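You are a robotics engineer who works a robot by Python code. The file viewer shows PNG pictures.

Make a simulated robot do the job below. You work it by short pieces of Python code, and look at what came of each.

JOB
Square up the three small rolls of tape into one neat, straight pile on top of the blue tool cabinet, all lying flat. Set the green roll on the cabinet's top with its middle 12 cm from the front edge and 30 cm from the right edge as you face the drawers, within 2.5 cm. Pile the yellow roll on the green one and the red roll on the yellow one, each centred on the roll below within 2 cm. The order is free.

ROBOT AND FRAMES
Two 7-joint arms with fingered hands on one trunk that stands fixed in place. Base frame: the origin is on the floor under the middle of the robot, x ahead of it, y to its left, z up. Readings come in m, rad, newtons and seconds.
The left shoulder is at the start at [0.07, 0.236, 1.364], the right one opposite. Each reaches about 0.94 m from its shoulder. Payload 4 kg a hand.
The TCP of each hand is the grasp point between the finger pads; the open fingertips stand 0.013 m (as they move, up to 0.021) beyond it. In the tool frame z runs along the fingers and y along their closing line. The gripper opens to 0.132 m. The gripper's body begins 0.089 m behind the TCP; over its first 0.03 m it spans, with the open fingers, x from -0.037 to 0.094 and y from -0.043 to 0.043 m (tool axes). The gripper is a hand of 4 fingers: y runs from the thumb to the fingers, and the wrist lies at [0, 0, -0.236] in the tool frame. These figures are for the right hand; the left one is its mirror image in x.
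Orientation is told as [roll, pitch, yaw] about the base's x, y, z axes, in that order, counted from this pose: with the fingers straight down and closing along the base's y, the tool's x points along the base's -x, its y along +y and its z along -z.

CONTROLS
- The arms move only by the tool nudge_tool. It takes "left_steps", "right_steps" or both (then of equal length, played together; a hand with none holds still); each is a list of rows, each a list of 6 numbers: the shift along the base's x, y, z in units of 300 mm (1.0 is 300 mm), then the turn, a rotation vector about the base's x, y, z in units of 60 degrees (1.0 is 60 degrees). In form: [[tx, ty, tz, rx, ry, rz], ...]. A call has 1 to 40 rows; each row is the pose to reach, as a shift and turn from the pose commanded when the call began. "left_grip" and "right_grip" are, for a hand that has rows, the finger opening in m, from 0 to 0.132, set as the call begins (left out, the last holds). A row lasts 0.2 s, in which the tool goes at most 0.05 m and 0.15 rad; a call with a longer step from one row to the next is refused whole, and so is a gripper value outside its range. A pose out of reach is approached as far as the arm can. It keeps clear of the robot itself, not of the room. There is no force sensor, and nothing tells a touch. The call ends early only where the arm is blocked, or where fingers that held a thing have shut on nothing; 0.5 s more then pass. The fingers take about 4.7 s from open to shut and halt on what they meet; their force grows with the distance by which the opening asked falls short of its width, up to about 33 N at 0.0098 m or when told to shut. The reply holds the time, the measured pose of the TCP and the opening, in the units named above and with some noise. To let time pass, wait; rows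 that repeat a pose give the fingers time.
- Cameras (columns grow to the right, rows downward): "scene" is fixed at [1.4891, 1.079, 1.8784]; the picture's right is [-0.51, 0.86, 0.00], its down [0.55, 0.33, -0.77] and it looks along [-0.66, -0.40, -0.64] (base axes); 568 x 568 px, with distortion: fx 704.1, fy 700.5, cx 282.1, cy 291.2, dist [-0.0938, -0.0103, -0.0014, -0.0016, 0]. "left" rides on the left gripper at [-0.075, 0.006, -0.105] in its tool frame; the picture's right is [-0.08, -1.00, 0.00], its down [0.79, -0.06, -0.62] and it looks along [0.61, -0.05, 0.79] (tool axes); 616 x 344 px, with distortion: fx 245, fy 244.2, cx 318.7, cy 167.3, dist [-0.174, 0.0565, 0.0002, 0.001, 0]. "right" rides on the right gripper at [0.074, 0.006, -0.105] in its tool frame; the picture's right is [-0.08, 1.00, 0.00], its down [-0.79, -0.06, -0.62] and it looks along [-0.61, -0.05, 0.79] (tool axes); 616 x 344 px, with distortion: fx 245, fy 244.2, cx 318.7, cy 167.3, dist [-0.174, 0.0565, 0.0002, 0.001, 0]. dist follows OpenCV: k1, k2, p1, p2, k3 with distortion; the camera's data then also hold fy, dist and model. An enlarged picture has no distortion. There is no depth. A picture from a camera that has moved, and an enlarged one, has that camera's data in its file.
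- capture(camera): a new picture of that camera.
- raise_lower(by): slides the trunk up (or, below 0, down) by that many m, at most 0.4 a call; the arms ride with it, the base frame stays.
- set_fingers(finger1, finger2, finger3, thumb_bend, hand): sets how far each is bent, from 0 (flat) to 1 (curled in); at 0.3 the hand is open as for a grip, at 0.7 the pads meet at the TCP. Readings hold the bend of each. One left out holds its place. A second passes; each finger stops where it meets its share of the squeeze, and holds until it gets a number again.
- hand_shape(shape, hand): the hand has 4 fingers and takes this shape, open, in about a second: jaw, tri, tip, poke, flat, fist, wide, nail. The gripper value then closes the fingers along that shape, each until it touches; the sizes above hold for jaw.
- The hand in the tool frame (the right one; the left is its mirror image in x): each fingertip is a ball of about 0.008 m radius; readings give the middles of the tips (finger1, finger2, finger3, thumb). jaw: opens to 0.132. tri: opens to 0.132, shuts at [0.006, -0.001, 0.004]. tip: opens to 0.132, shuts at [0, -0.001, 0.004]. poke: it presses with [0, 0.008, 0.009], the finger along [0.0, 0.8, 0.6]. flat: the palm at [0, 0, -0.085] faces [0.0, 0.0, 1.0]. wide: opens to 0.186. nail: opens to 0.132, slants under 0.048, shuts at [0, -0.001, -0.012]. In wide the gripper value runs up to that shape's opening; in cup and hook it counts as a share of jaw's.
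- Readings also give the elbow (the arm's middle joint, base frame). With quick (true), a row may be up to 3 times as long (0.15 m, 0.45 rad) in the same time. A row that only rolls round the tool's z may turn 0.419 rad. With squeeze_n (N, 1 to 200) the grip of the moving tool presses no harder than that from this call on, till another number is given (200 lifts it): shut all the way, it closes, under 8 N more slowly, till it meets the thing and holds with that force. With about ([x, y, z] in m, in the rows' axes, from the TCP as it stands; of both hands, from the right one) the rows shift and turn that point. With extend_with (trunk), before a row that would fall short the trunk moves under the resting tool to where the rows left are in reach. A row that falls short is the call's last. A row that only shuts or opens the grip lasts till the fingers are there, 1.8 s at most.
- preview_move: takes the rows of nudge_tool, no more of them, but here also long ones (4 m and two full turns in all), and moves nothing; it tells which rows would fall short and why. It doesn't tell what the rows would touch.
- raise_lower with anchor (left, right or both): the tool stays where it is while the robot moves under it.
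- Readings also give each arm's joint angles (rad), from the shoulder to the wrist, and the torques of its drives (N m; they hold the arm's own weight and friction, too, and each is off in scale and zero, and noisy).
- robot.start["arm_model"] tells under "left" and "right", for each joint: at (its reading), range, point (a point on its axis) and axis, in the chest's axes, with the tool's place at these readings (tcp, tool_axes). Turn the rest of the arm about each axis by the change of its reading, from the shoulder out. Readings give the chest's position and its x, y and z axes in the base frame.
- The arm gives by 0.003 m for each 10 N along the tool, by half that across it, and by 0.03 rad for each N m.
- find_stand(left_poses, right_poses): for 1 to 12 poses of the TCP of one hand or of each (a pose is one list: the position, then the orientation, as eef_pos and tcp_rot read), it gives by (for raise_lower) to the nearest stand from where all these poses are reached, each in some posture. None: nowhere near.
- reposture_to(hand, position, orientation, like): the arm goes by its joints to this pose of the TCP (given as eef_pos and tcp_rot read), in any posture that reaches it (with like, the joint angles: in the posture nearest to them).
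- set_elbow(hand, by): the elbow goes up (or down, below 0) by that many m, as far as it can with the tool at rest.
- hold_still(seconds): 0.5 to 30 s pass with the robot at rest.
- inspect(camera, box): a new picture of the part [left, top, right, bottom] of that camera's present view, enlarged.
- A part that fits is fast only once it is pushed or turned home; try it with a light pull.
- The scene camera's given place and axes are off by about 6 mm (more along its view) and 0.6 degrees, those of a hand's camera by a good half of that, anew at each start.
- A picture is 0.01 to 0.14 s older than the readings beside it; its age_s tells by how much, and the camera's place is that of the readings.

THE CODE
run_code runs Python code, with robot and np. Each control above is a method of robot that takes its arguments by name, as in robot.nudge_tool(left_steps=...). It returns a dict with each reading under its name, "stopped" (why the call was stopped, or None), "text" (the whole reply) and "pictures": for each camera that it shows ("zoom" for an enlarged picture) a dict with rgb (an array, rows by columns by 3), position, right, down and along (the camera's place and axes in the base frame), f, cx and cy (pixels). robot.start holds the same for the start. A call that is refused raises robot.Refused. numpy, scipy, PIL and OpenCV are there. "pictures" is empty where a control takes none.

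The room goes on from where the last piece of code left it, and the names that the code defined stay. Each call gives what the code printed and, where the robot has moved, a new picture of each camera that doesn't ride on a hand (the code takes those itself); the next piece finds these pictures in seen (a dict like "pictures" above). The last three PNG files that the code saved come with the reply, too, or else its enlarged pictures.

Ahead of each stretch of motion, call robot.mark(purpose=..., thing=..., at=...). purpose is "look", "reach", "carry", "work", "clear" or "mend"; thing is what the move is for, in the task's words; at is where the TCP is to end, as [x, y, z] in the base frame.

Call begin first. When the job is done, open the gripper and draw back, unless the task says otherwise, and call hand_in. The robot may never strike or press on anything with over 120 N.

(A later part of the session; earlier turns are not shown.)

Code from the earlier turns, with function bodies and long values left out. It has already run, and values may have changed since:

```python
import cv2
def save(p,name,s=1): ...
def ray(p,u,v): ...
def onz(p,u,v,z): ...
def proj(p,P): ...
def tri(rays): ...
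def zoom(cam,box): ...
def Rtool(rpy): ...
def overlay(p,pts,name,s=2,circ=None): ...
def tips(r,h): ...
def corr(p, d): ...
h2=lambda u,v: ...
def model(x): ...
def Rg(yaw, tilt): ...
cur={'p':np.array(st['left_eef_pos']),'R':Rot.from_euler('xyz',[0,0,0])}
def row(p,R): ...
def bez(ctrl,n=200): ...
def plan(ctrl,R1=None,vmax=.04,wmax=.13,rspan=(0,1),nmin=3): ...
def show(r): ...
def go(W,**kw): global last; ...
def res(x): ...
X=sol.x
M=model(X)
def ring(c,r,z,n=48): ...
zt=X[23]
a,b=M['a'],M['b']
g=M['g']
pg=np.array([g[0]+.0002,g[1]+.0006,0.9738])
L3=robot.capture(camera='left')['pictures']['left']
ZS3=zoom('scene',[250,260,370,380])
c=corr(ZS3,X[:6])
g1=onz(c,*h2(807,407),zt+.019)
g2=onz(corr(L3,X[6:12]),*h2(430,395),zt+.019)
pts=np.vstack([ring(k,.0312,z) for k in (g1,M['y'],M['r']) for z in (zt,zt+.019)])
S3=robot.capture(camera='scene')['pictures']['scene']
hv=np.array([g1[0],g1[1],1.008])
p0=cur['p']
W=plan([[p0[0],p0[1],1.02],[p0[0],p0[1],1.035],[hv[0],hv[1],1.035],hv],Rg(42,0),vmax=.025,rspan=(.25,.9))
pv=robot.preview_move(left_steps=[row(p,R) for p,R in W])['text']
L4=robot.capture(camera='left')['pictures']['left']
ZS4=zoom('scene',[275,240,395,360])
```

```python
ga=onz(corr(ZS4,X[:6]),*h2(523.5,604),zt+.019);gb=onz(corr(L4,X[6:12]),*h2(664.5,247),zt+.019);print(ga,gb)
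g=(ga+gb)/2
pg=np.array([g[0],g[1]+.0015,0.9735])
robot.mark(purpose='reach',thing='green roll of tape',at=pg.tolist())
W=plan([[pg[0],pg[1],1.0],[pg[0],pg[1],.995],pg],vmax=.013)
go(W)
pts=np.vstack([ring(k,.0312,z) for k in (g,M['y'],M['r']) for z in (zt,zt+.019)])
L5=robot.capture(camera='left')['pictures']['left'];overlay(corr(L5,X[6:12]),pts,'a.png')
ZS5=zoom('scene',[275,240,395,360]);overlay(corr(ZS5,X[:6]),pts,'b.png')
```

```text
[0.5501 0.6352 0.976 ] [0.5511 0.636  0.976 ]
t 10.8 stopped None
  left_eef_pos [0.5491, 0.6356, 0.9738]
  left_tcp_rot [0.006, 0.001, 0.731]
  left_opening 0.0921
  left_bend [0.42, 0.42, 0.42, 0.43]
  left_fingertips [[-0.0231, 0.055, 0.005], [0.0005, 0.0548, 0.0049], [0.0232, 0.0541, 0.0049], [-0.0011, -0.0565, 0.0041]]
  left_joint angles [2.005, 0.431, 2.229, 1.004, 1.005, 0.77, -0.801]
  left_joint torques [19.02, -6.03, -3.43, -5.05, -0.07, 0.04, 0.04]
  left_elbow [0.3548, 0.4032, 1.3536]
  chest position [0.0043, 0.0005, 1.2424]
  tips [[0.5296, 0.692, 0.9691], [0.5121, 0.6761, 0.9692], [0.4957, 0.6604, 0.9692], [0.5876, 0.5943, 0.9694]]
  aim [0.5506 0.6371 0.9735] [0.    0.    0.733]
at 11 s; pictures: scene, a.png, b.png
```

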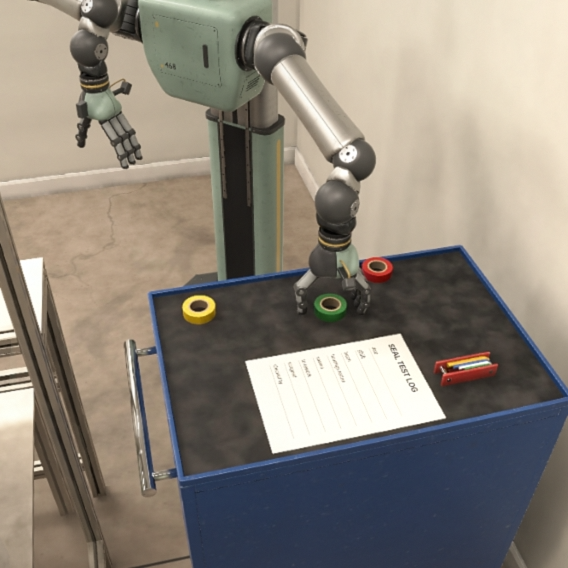

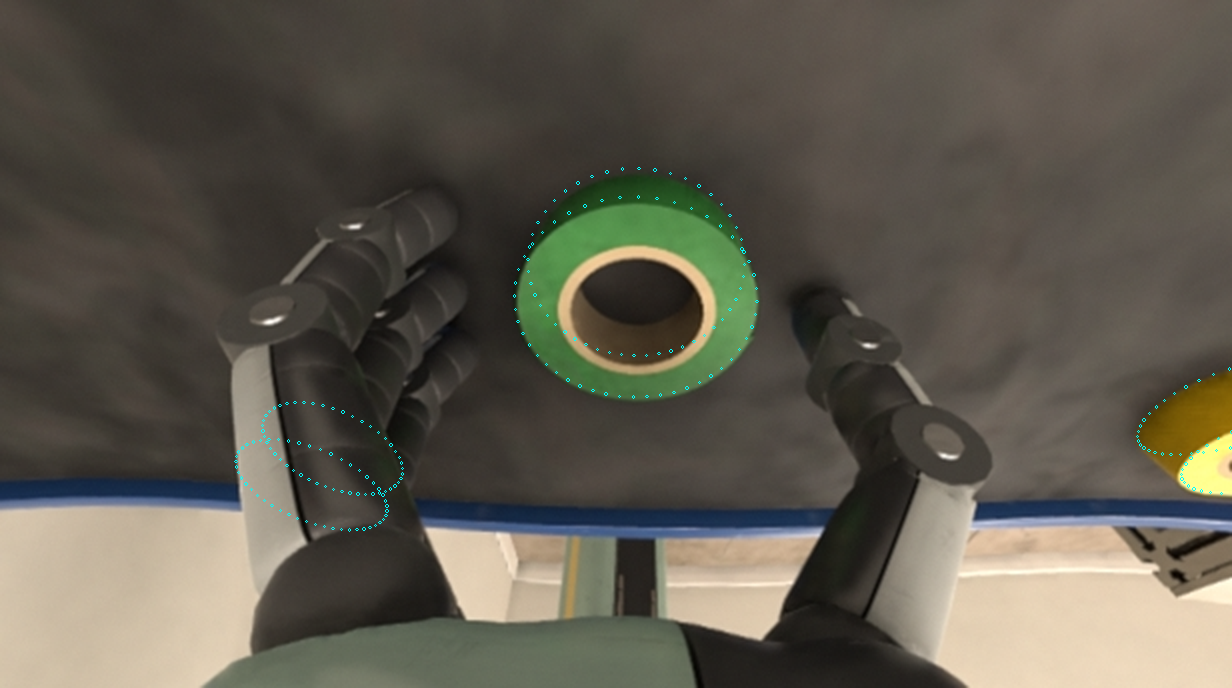

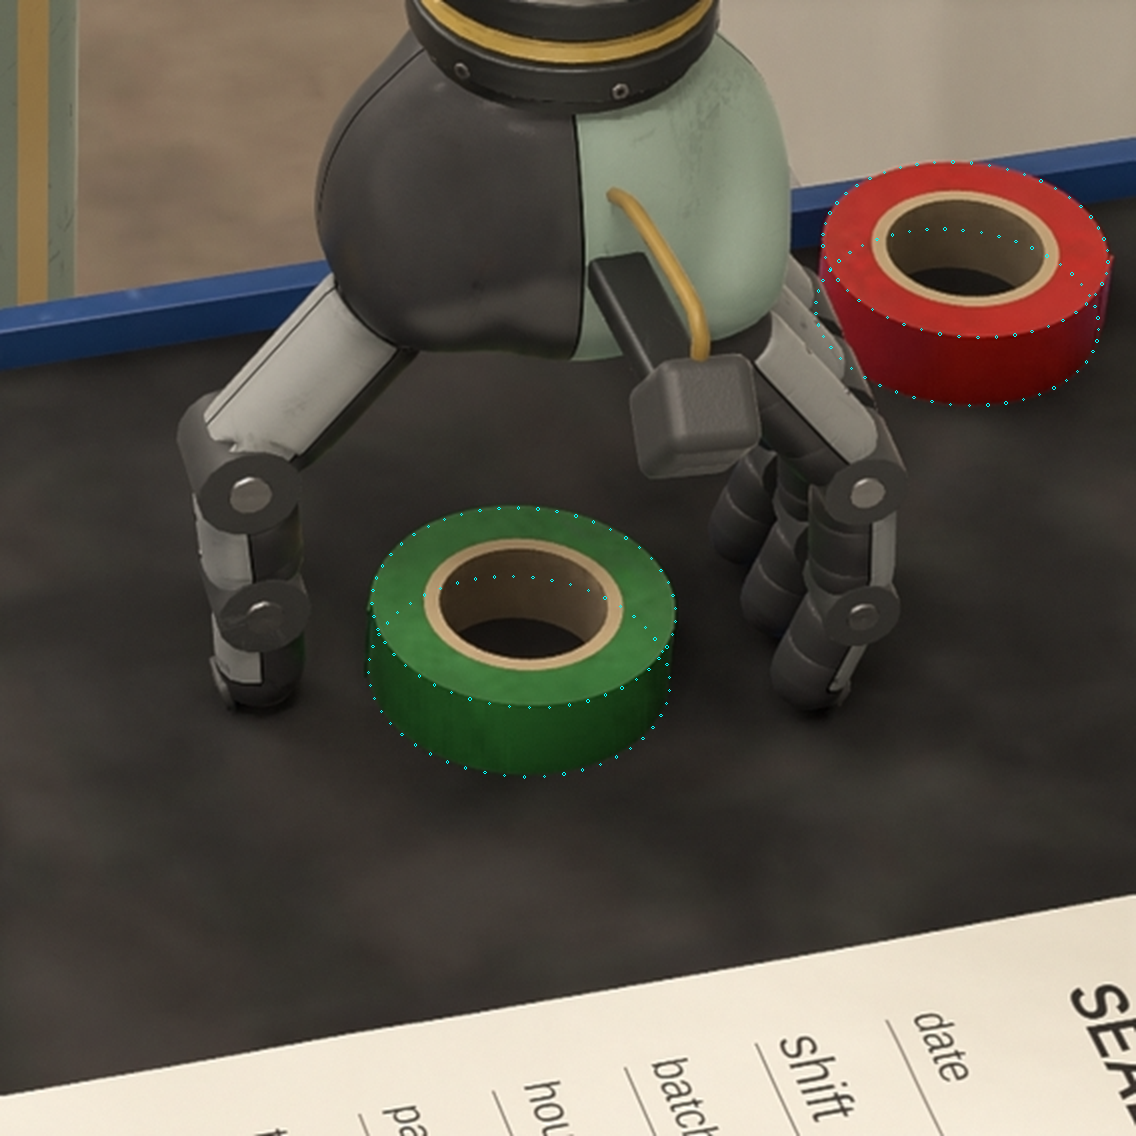

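```python
go([(cur['p']+[0,0,.0008],cur['R'])],left_grip=0.0,squeeze_n=10)
L6=robot.capture(camera='left')['pictures']['left'];overlay(corr(L6,X[6:12]),pts,'a.png')
ZS6=zoom('scene',[275,240,395,360]);overlay(corr(ZS6,X[:6]),pts,'b.png')
```

```text
t 14.1 stopped None
  left_eef_pos [0.55, 0.6356, 0.975]
  left_tcp_rot [0.004, 0.003, 0.731]
  left_opening 0.0506
  left_bend [0.58, 0.55, 0.61, 0.52]
  left_fingertips [[-0.0229, 0.028, 0.0049], [-0.0005, 0.0341, 0.0047], [0.0223, 0.0232, 0.0048], [0.0003, -0.0406, 0.0032]]
  left_joint angles [2.007, 0.433, 2.229, 1.004, 1.007, 0.771, -0.801]
  left_joint torques [19.82, -6.61, -3.29, -4.96, 0.03, -0.22, 0.01]
  left_elbow [0.3552, 0.4059, 1.3557]
  chest position [0.0043, 0.0009, 1.2423]
  tips [[0.5483, 0.6717, 0.9701], [0.5276, 0.6613, 0.9704], [0.5179, 0.638, 0.9704], [0.5769, 0.6052, 0.9716]]
  aim [0.5506 0.6371 0.9743] [0.    0.    0.733]
at 14 s; pictures: scene, a.png, b.png
```

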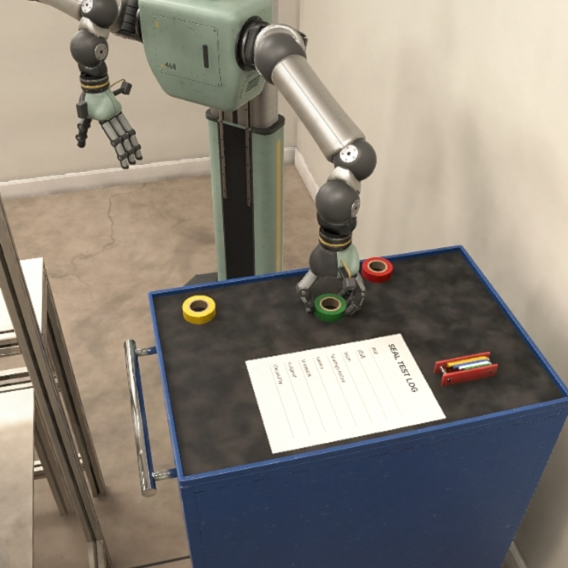

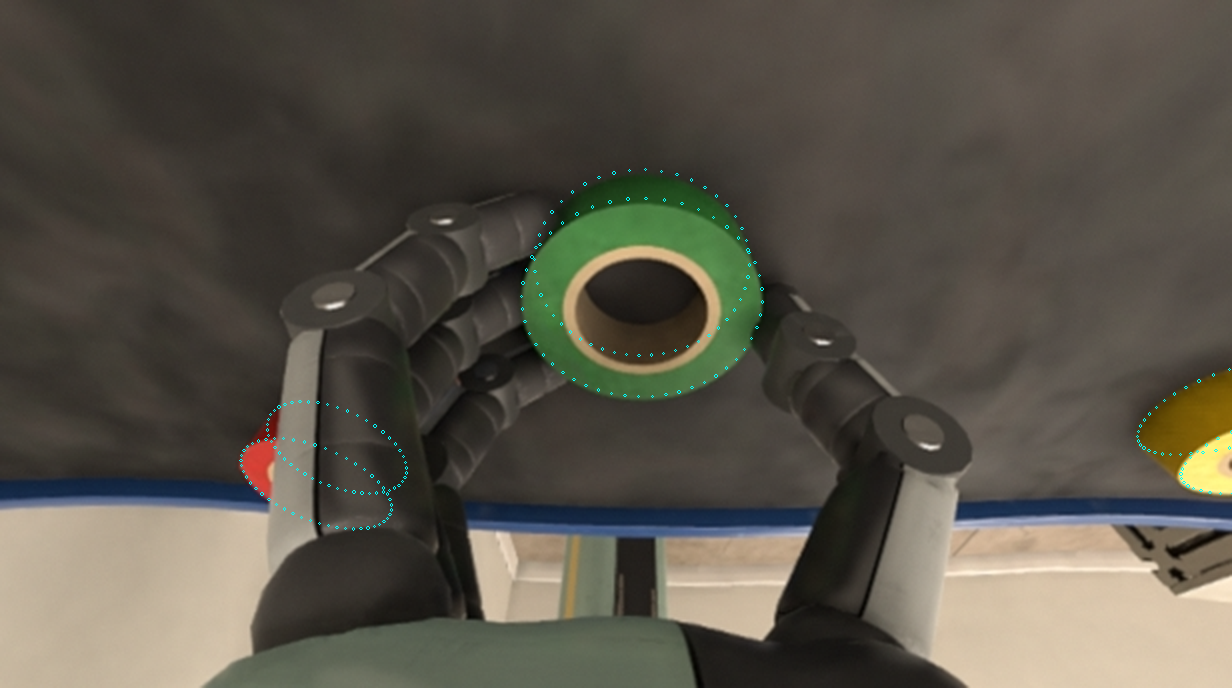

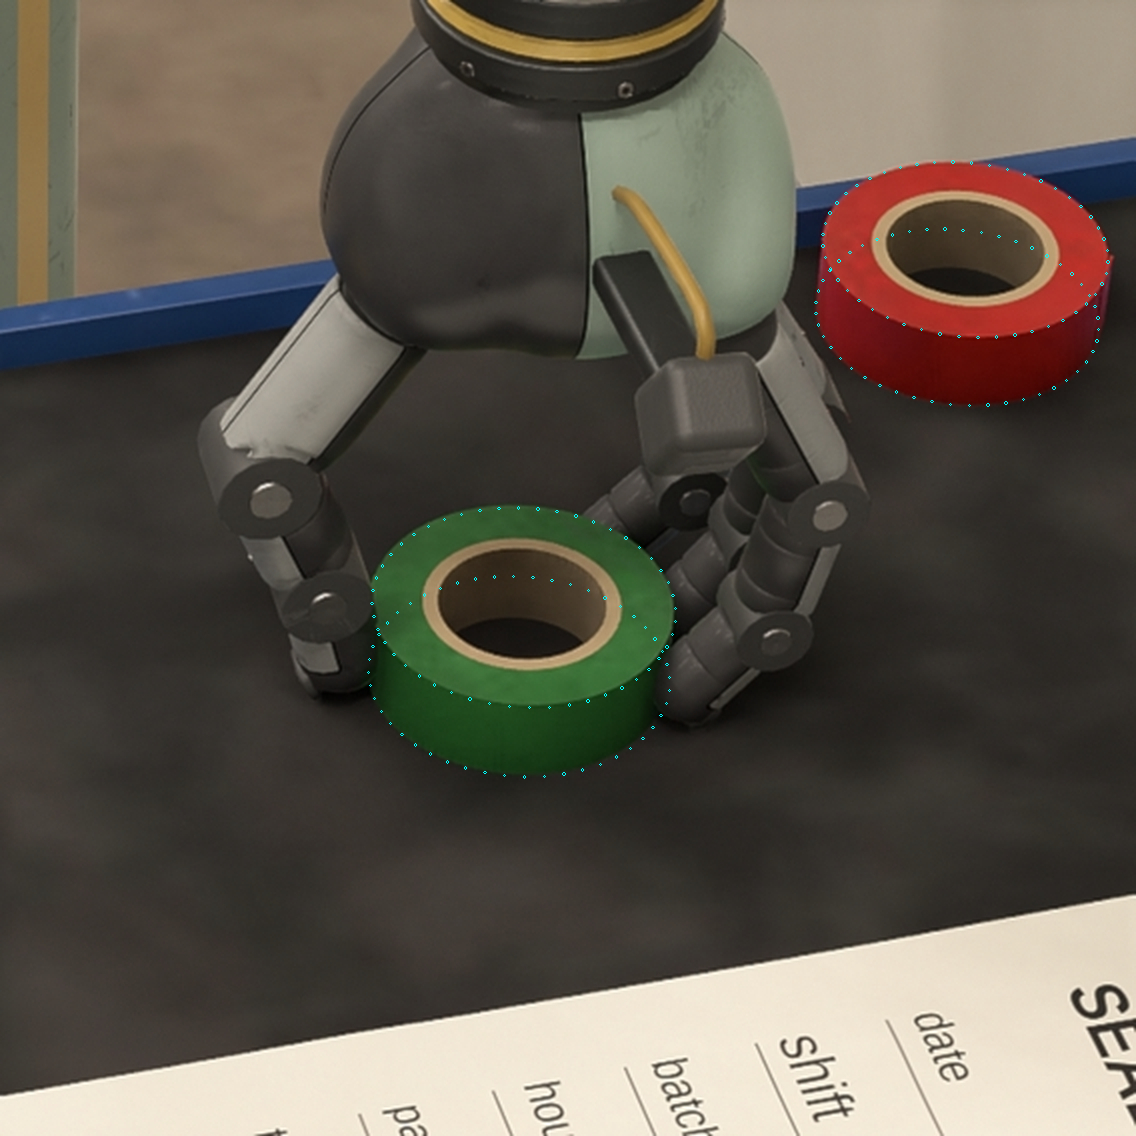

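```python
p0=cur['p'].copy()
goal=M['FR']+.121*a+.301*b
p1=p0+np.r_[goal[:2]-g[:2],0]
robot.mark(purpose='carry',thing='green roll of tape',at=p1.tolist())
up=np.array([0,0,1.])
W=plan([p0+.025*up,p1+.025*up,p1],vmax=.013)
pv=robot.preview_move(left_steps=[row(p,R) for p,R in W])['text'];print(len(W),pv)
assert 'every row' in pv
go(W)
pts=np.vstack([ring(k,.0312,z) for k in (goal,M['y'],M['r']) for z in (zt,zt+.019)])
def look(box=[255,240,375,360]):
    global Lc,Zc
    Lc=corr(robot.capture(camera='left')['pictures']['left'],X[6:12]);overlay(Lc,pts,'a.png')
    Zc=corr(zoom('scene',box),X[:6]);overlay(Zc,pts,'b.png')
look()
```

```text
7 every row is in reach
left fingertips at the last pose, as now bent (base frame): [[0.568, 0.638, 0.969], [0.547, 0.627, 0.969], [0.537, 0.604, 0.969], [0.597, 0.572, 0.971]]
t 15.9 stopped None
  left_eef_pos [0.5684, 0.6021, 0.9747]
  left_tcp_rot [0.003, 0.001, 0.73]
  left_opening 0.0506
  left_bend [0.58, 0.55, 0.61, 0.51]
  left_fingertips [[-0.0229, 0.028, 0.0049], [-0.0005, 0.0329, 0.0052], [0.0223, 0.0232, 0.0048], [0.0003, -0.0406, 0.0032]]
  left_joint angles [2.007, 0.356, 2.243, 1.047, 1.004, 0.75, -0.754]
  left_joint torques [21.18, -5.6, -3.82, -5.47, -0.16, 0.02, 0.02]
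  left_elbow [0.3652, 0.3769, 1.3609]
  chest position [0.0047, 0.0009, 1.2423]
  tips [[0.5668, 0.6382, 0.9699], [0.5468, 0.627, 0.9696], [0.5363, 0.6045, 0.97], [0.5952, 0.5717, 0.9714]]
  aim [0.5708 0.6031 0.9743] [0.    0.    0.733]
at 16 s; pictures: scene, a.png, b.png
```

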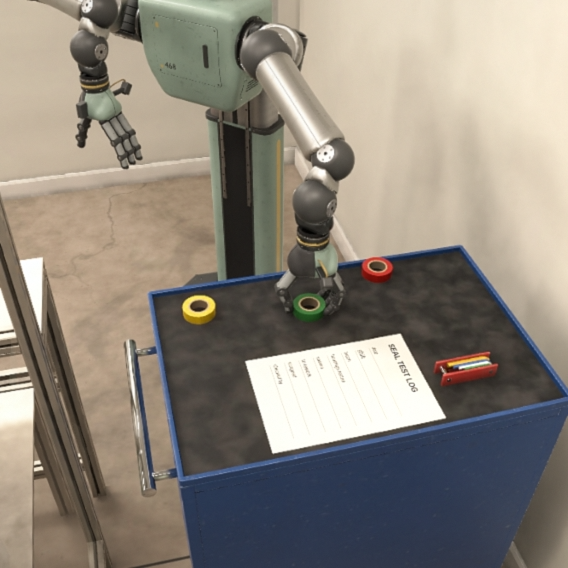

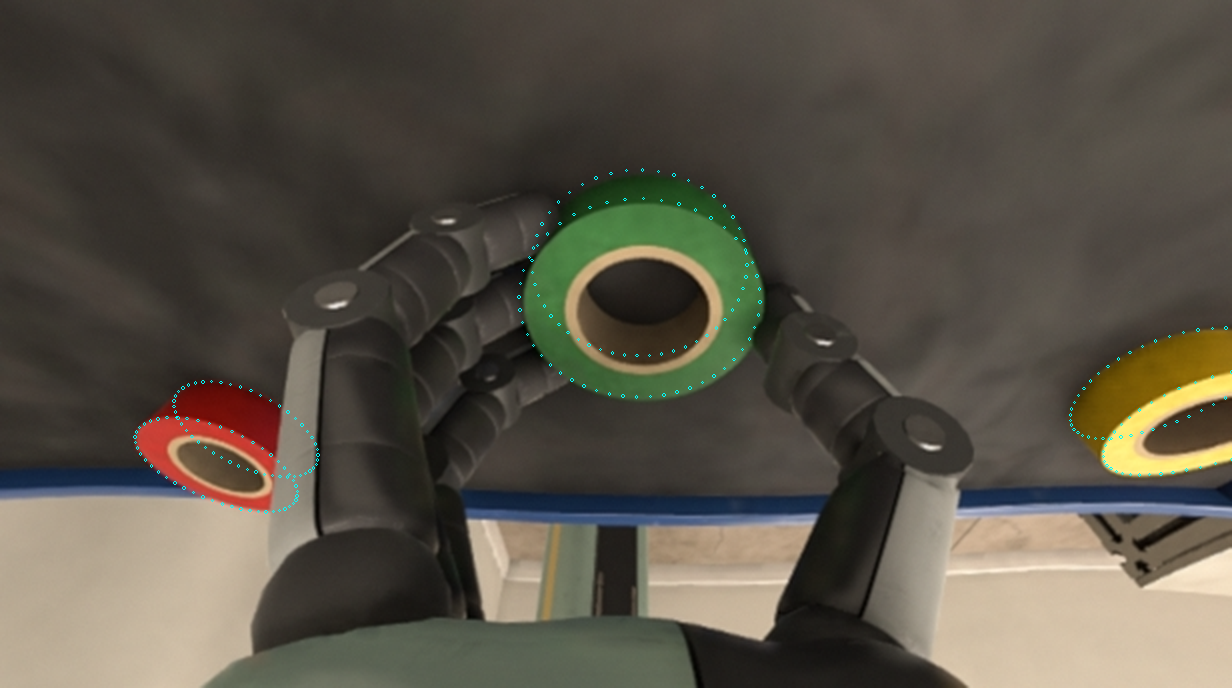

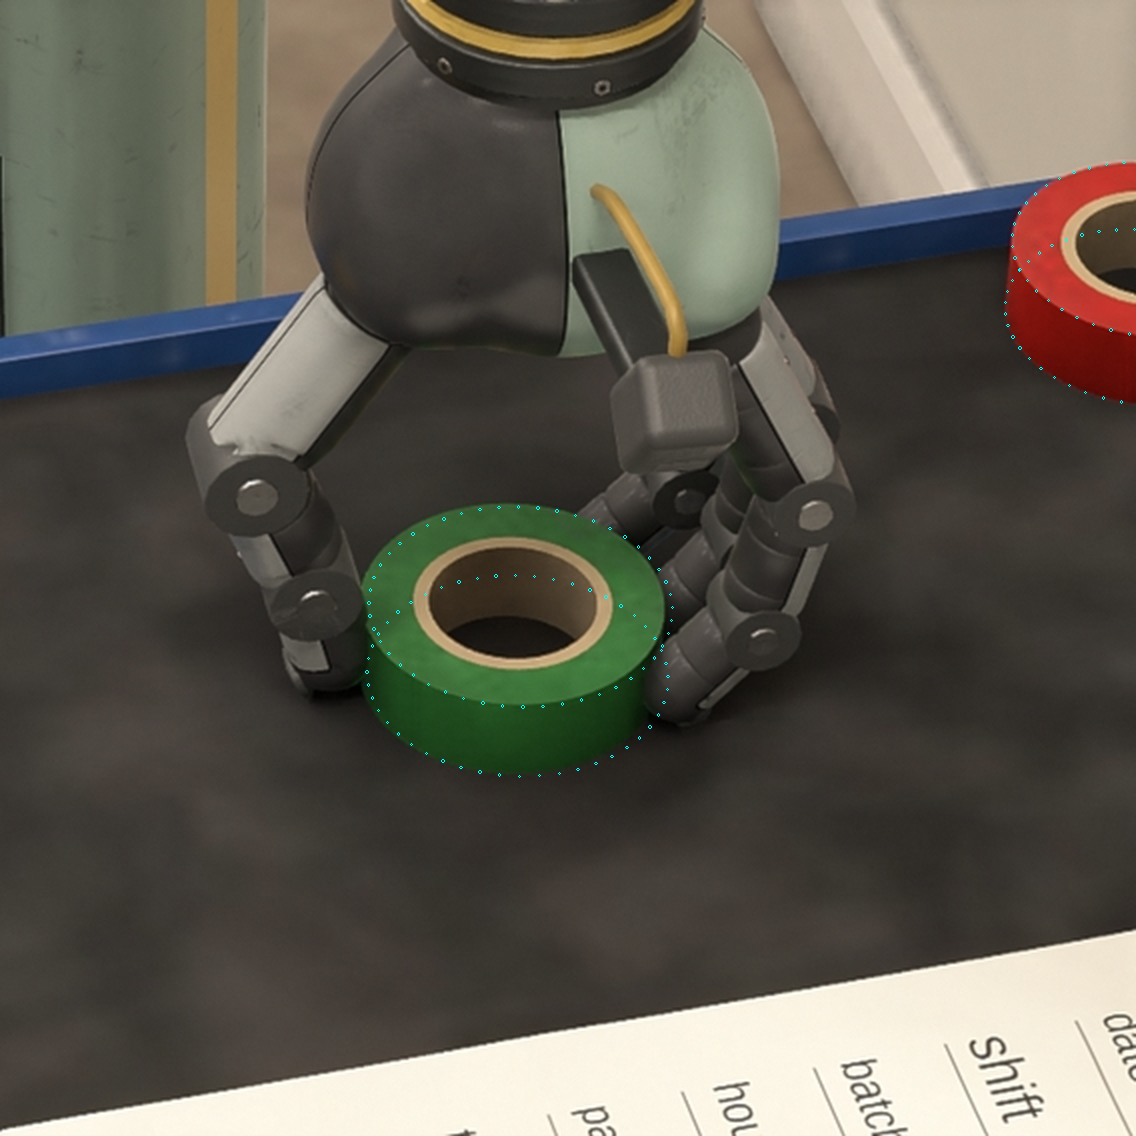

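```python
p0=cur['p'].copy();y=M['y']
hv=np.array([y[0]+.001,y[1]+.0015,1.008])
W=plan([p0+.055*up,p0+.075*up,hv+.045*up,hv],Rg(38,0),vmax=.04,rspan=(.2,.9))
print(np.array([p for p,R in W]))
pv=robot.preview_move(left_steps=[row(p,R) for p,R in W]+[row(hv-.034*up,W[-1][1])])['text'];print(len(W),pv)
assert 'every row' in pv
robot.mark(purpose='clear',thing='green roll of tape',at=p0.tolist())
go([(p0,cur['R'])],left_grip=0.092)
assert last['left_opening']>.08
robot.mark(purpose='reach',thing='yellow roll of tape',at=[float(hv[0]),float(hv[1]),.9745])
go(W)
look([145,245,265,365])
```

```text
[[0.5709 0.6031 0.9817]
 [0.5721 0.6012 1.0017]
 [0.5819 0.5862 1.0244]
 [0.6005 0.5577 1.0359]
 [0.6218 0.5251 1.04  ]
 [0.6432 0.4922 1.0394]
 [0.6628 0.4623 1.0349]
 [0.6783 0.4384 1.0267]
 [0.6871 0.425  1.015 ]
 [0.6883 0.4232 1.008 ]]
10 every row is in reach
left fingertips at the last pose, as now bent (base frame): [[0.688, 0.458, 0.969], [0.667, 0.448, 0.969], [0.655, 0.426, 0.969], [0.712, 0.391, 0.971]]
t 17.8 stopped None
  left_eef_pos [0.5683, 0.6021, 0.9745]
  left_tcp_rot [0.003, 0.002, 0.73]
  left_opening 0.0939
  left_bend [0.42, 0.42, 0.42, 0.41]
  left_fingertips [[-0.0227, 0.0551, 0.005], [0.0004, 0.0539, 0.0049], [0.0226, 0.0548, 0.005], [0.0006, -0.0575, 0.0042]]
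  left_joint angles [2.007, 0.356, 2.244, 1.047, 1.004, 0.75, -0.754]
  left_joint torques [22.01, -5.65, -4.33, -5.59, -0.13, 0.03, 0.01]
  left_elbow [0.3652, 0.3769, 1.3609]
  chest position [0.0047, 0.0009, 1.2423]
  tips [[0.5485, 0.6583, 0.9696], [0.532, 0.642, 0.9698], [0.5149, 0.6279, 0.9697], [0.6062, 0.5589, 0.9701]]
  aim [0.5708 0.6031 0.9743] [0.    0.    0.733]
t 20.2 stopped None
  left_eef_pos [0.6881, 0.4211, 1.0076]
  left_tcp_rot [0.002, 0.004, 0.669]
  left_opening 0.093
  left_bend [0.42, 0.42, 0.42, 0.41]
  left_fingertips [[-0.0227, 0.0551, 0.005], [0.0004, 0.0539, 0.0049], [0.0226, 0.0548, 0.005], [-0.0003, -0.0556, 0.0041]]
  left_joint angles [1.965, 0.159, 2.485, 0.806, 1.054, 0.935, -0.367]
  left_joint torques [25.95, -3.14, -2.88, -6.09, -0.16, -0.04, -0.04]
  left_elbow [0.3949, 0.3093, 1.3517]
  chest position [0.005, 0.002, 1.2429]
  tips [[0.6717, 0.4784, 1.0026], [0.6543, 0.4631, 1.0028], [0.6364, 0.4501, 1.0028], [0.7228, 0.3777, 1.0034]]
  aim [0.6883 0.4232 1.008 ] [0.     0.     0.6632]
at 20 s; pictures: scene, a.png, b.png
```

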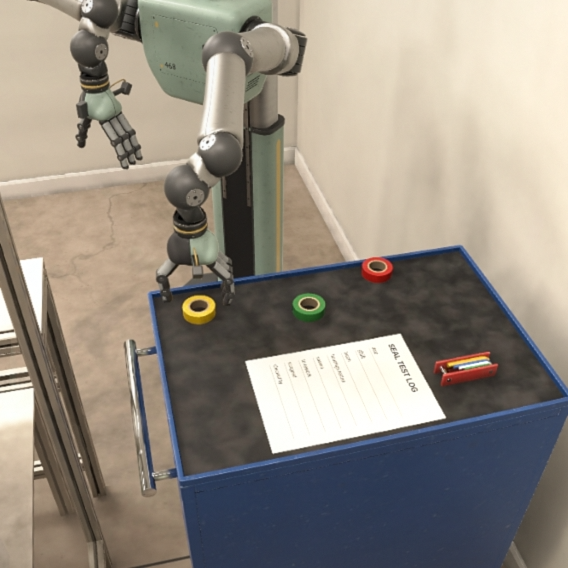

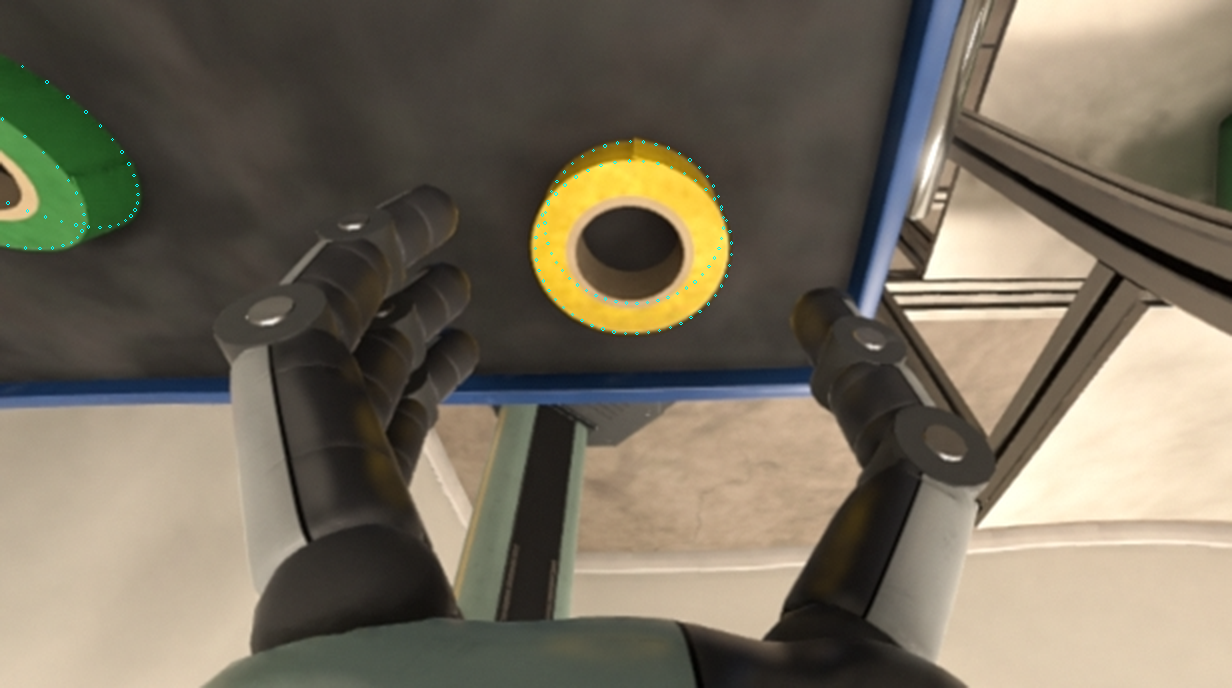

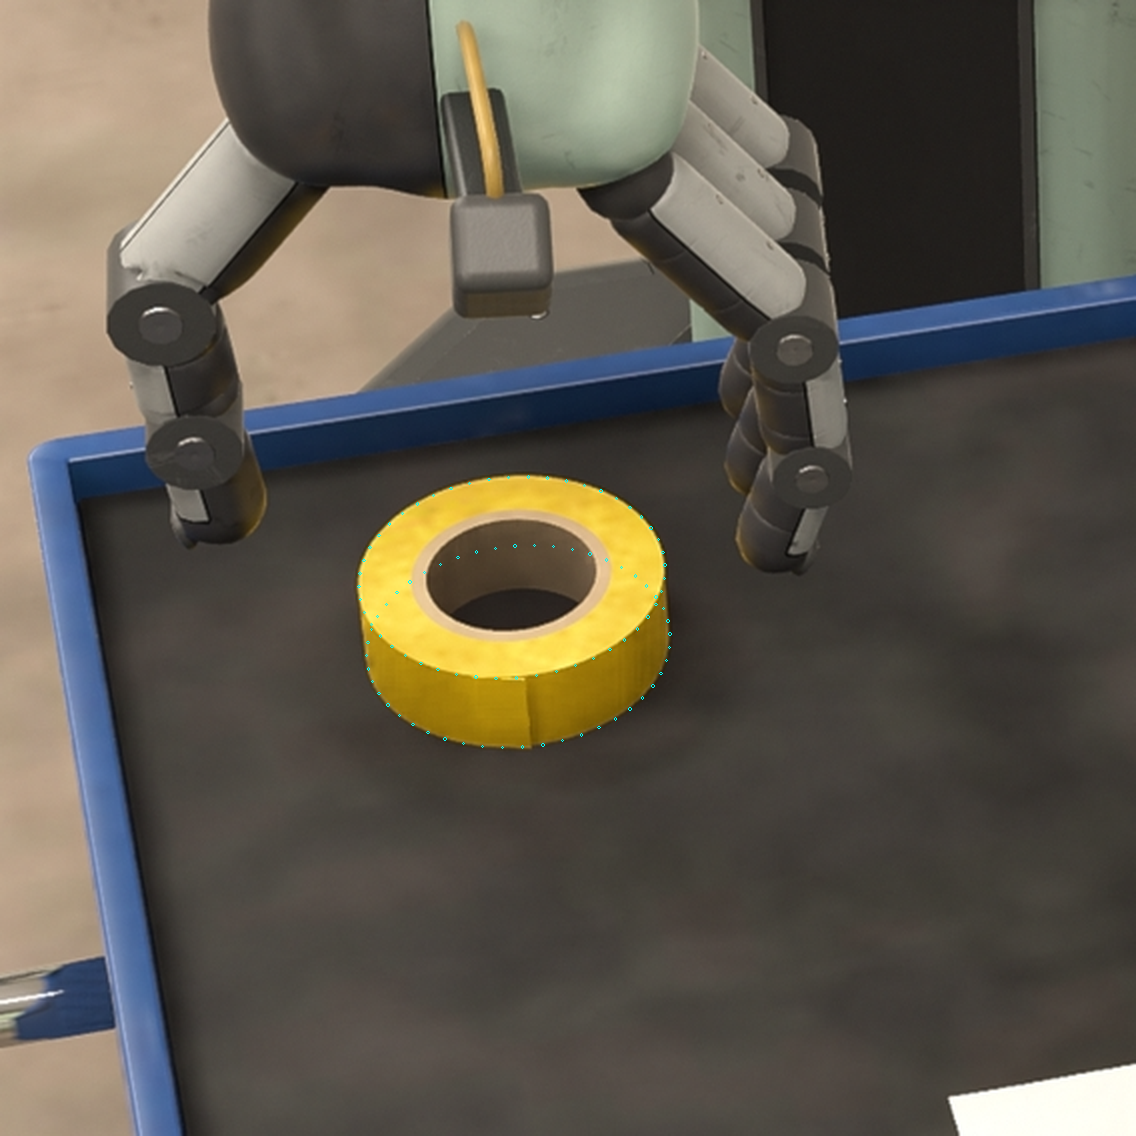

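```python
def blob(p,col):
    hsv=cv2.cvtColor(p['rgb'],cv2.COLOR_RGB2HSV);H,S,V=[hsv[...,i].astype(int) for i in range(3)]
    m={'y':(H>18)&(H<35)&(S>130)&(V>110),'r':((H<7)|(H>172))&(S>130)&(V>70),'g':(H>45)&(H<80)&(S>90)&(V>40)}[col]
    n,l,s,c=cv2.connectedComponentsWithStats(m.astype(np.uint8));i=1+np.argmax(s[1:,4])
    return s[i,:2]+s[i,2:4]/2
ZG=corr(zoom('scene',[262,260,357,355]),X[:6]);overlay(ZG,pts,'c.png')
pg=np.array([y[0],y[1]+.0015,0.9742])
go(plan([pg],vmax=.013))
c=blob(robot.capture(camera='left')['pictures']['left'],'y');print(c)
if np.linalg.norm(c-[319,143])<12 and abs(last['left_eef_pos'][2]-pg[2])<.003:
    go([(cur['p'],cur['R'])],left_grip=0.0,squeeze_n=10)
sty=last
look([145,245,265,365])
```

```text
t 21.3 stopped None
  left_eef_pos [0.6872, 0.4211, 0.9737]
  left_tcp_rot [0.002, 0.002, 0.667]
  left_opening 0.093
  left_bend [0.42, 0.42, 0.42, 0.41]
  left_fingertips [[-0.0227, 0.0551, 0.005], [0.0004, 0.0539, 0.0049], [0.0226, 0.0548, 0.005], [-0.0003, -0.0556, 0.0041]]
  left_joint angles [1.888, 0.14, 2.405, 0.782, 1.112, 0.831, -0.319]
  left_joint torques [26.01, -2.32, -2.9, -5.76, -0.12, 0.15, 0.04]
  left_elbow [0.4009, 0.3027, 1.3265]
  chest position [0.0055, 0.0009, 1.2427]
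  tips [[0.6709, 0.4784, 0.9688], [0.6535, 0.4632, 0.9689], [0.6355, 0.4502, 0.9689], [0.7218, 0.3776, 0.9695]]
  aim [0.6873 0.4232 0.9742] [0.     0.     0.6632]
[316.5 143. ]
t 24.4 stopped None
  left_eef_pos [0.6871, 0.4214, 0.974]
  left_tcp_rot [0.003, 0.002, 0.67]
  left_opening 0.0507
  left_bend [0.57, 0.54, 0.61, 0.52]
  left_fingertips [[-0.0232, 0.0293, 0.0044], [-0.0006, 0.0338, 0.0051], [0.023, 0.0227, 0.0044], [0.0001, -0.0388, 0.0037]]
  left_joint angles [1.888, 0.141, 2.407, 0.782, 1.11, 0.833, -0.319]
  left_joint torques [25.22, -2.86, -2.9, -5.71, -0.14, -0.14, 0.01]
  left_elbow [0.4009, 0.3027, 1.3265]
  chest position [0.0053, 0.001, 1.2427]
  tips [[0.6871, 0.4588, 0.9696], [0.6666, 0.4483, 0.969], [0.655, 0.4249, 0.9697], [0.7111, 0.3909, 0.9702]]
  aim [0.6873 0.4232 0.9742] [0.     0.     0.6632]
at 24 s; pictures: scene, c.png, a.png, b.png
```

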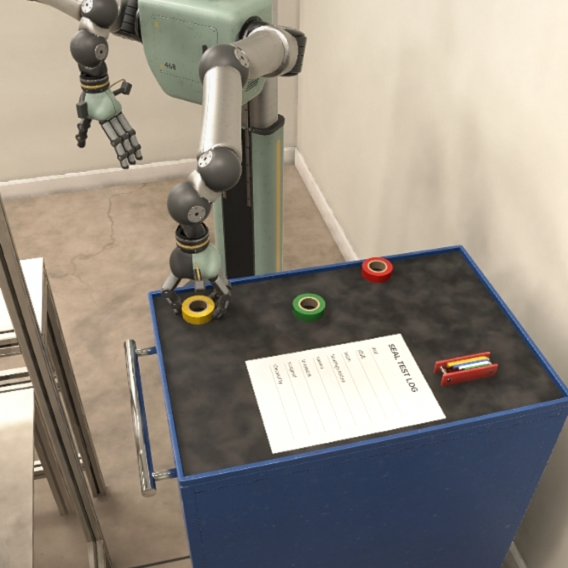

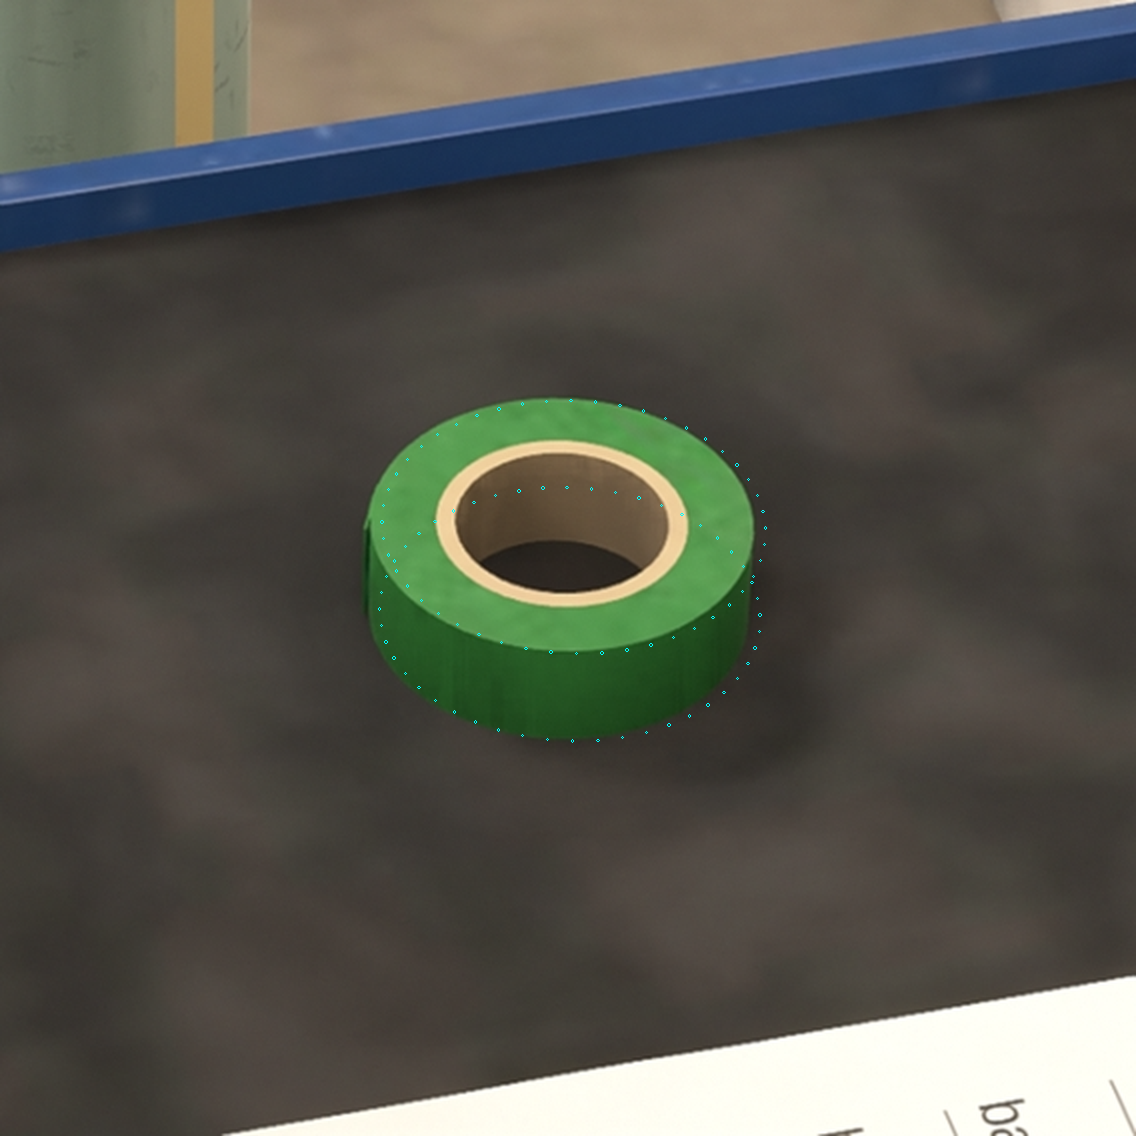

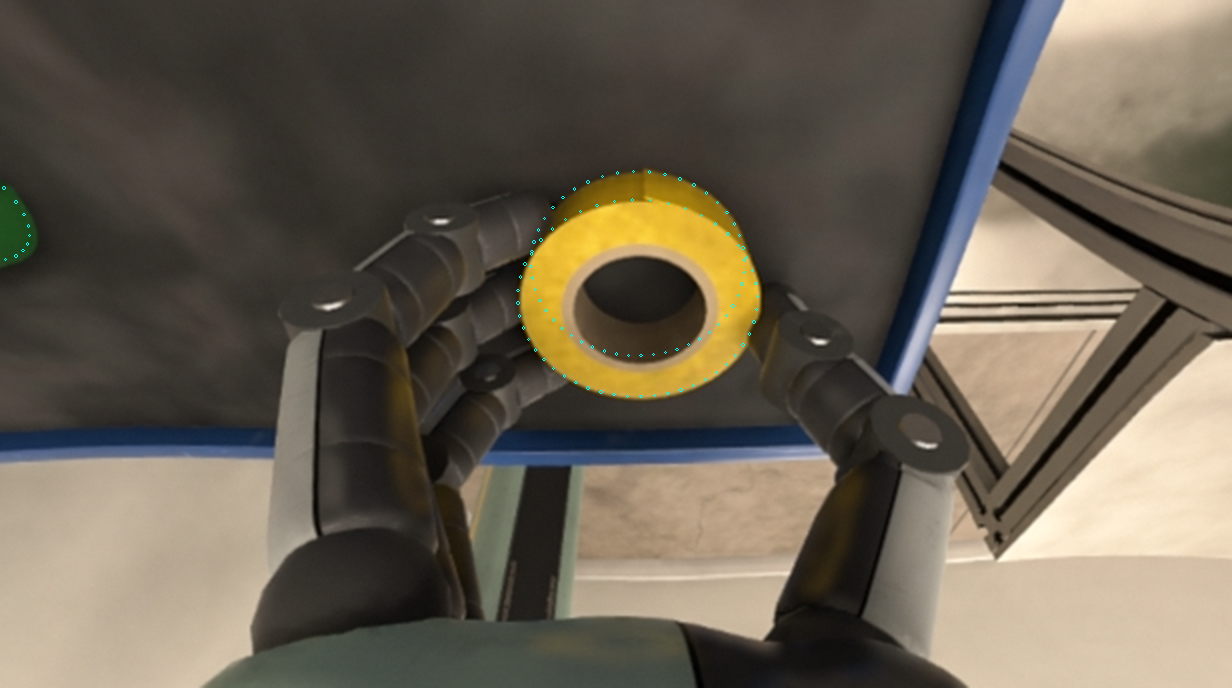

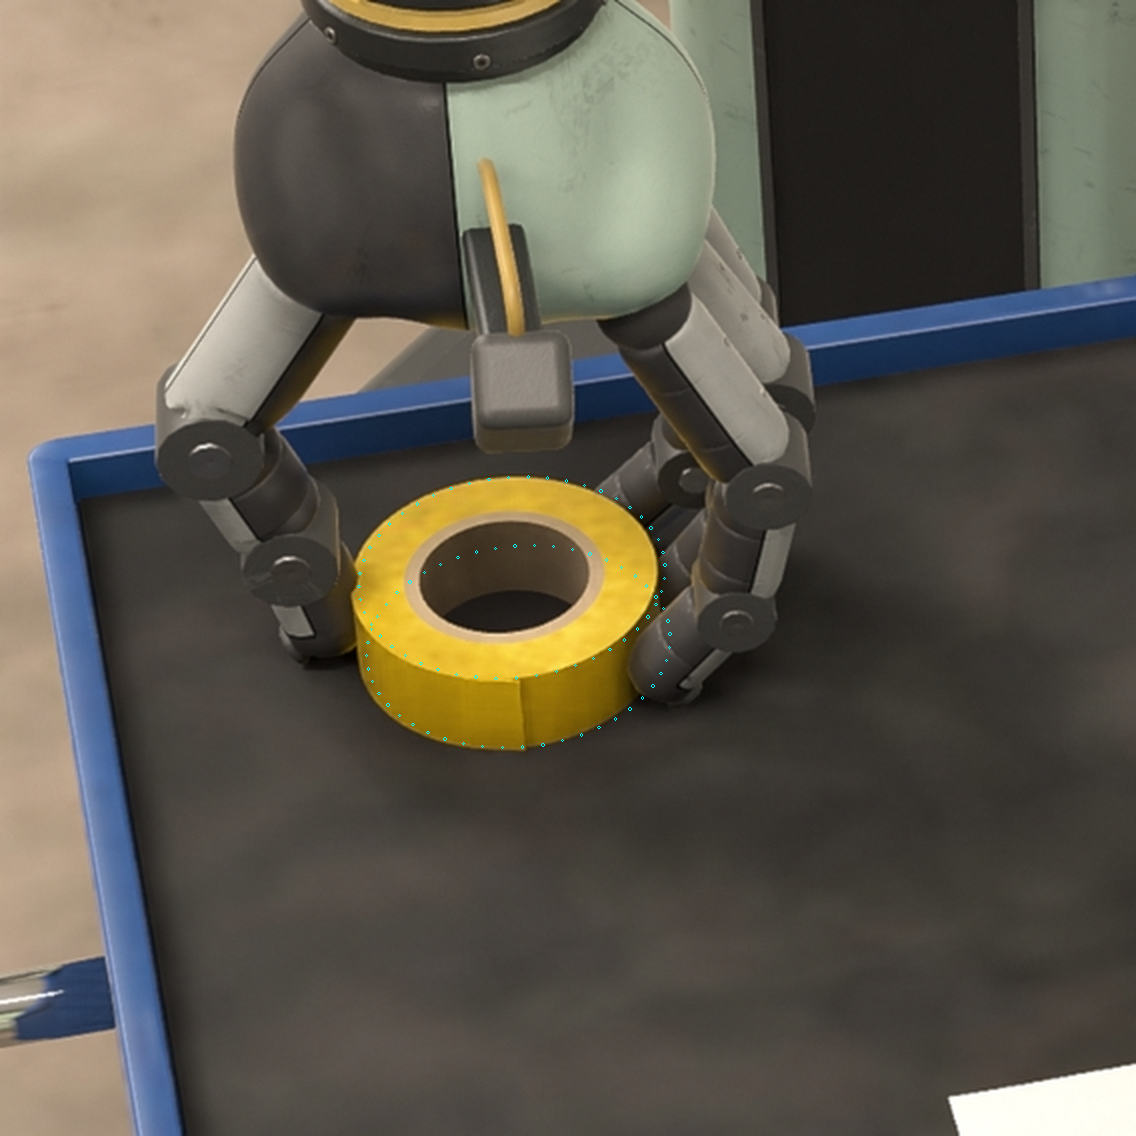

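```python
G=onz(ZG,*h2(562,523),zt+.019);Y=onz(Zc,*h2(505,576.5),zt+.019);print(G,Y,(G-M['FR'])@a,(G-M['FR'])@b)
p0=cur['p'].copy()
py=p0+np.r_[G[:2]-Y[:2],.0192]
hv=py+.012*up
robot.mark(purpose='carry',thing='yellow roll of tape',at=py.tolist())
W=plan([p0+.06*up,hv+.05*up,hv],vmax=.035)
pv=robot.preview_move(left_steps=[row(p,R) for p,R in W])['text'];print(len(W),pv)
assert 'every row' in pv
go(W)
pts=np.vstack([ring(G,.0312,z) for z in (zt,zt+.019,zt+.0312,zt+.0502)])
look([262,250,357,345])
```

```text
[0.5715 0.5997 0.976 ] [0.6883 0.4205 0.976 ] 0.12010176869024235 0.29920378389979174
11 every row is in reach
left fingertips at the last pose, as now bent (base frame): [[0.57, 0.638, 1.0], [0.548, 0.628, 1.0], [0.537, 0.605, 1.0], [0.593, 0.571, 1.001]]
t 27.1 stopped None
  left_eef_pos [0.5697, 0.6014, 1.0051]
  left_tcp_rot [0.001, 0.004, 0.66]
  left_opening 0.0505
  left_bend [0.57, 0.54, 0.61, 0.52]
  left_fingertips [[-0.0232, 0.0293, 0.0044], [-0.0006, 0.0338, 0.0051], [0.0233, 0.0222, 0.0045], [0.0001, -0.0388, 0.0037]]
  left_joint angles [1.976, 0.342, 2.087, 0.944, 1.25, 0.686, -0.639]
  left_joint torques [22.71, -5.53, -4.85, -4.61, -0.19, -0.01, -0.01]
  left_elbow [0.3701, 0.3796, 1.3529]
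  chest position [0.0041, 0.0019, 1.2424]
  tips [[0.57, 0.6388, 1.0006], [0.5494, 0.6285, 1.0], [0.5377, 0.6046, 1.0007], [0.5934, 0.5707, 1.0014]]
  aim [0.5705 0.6024 1.0054] [0.     0.     0.6632]
at 27 s; pictures: scene, a.png, b.png
```

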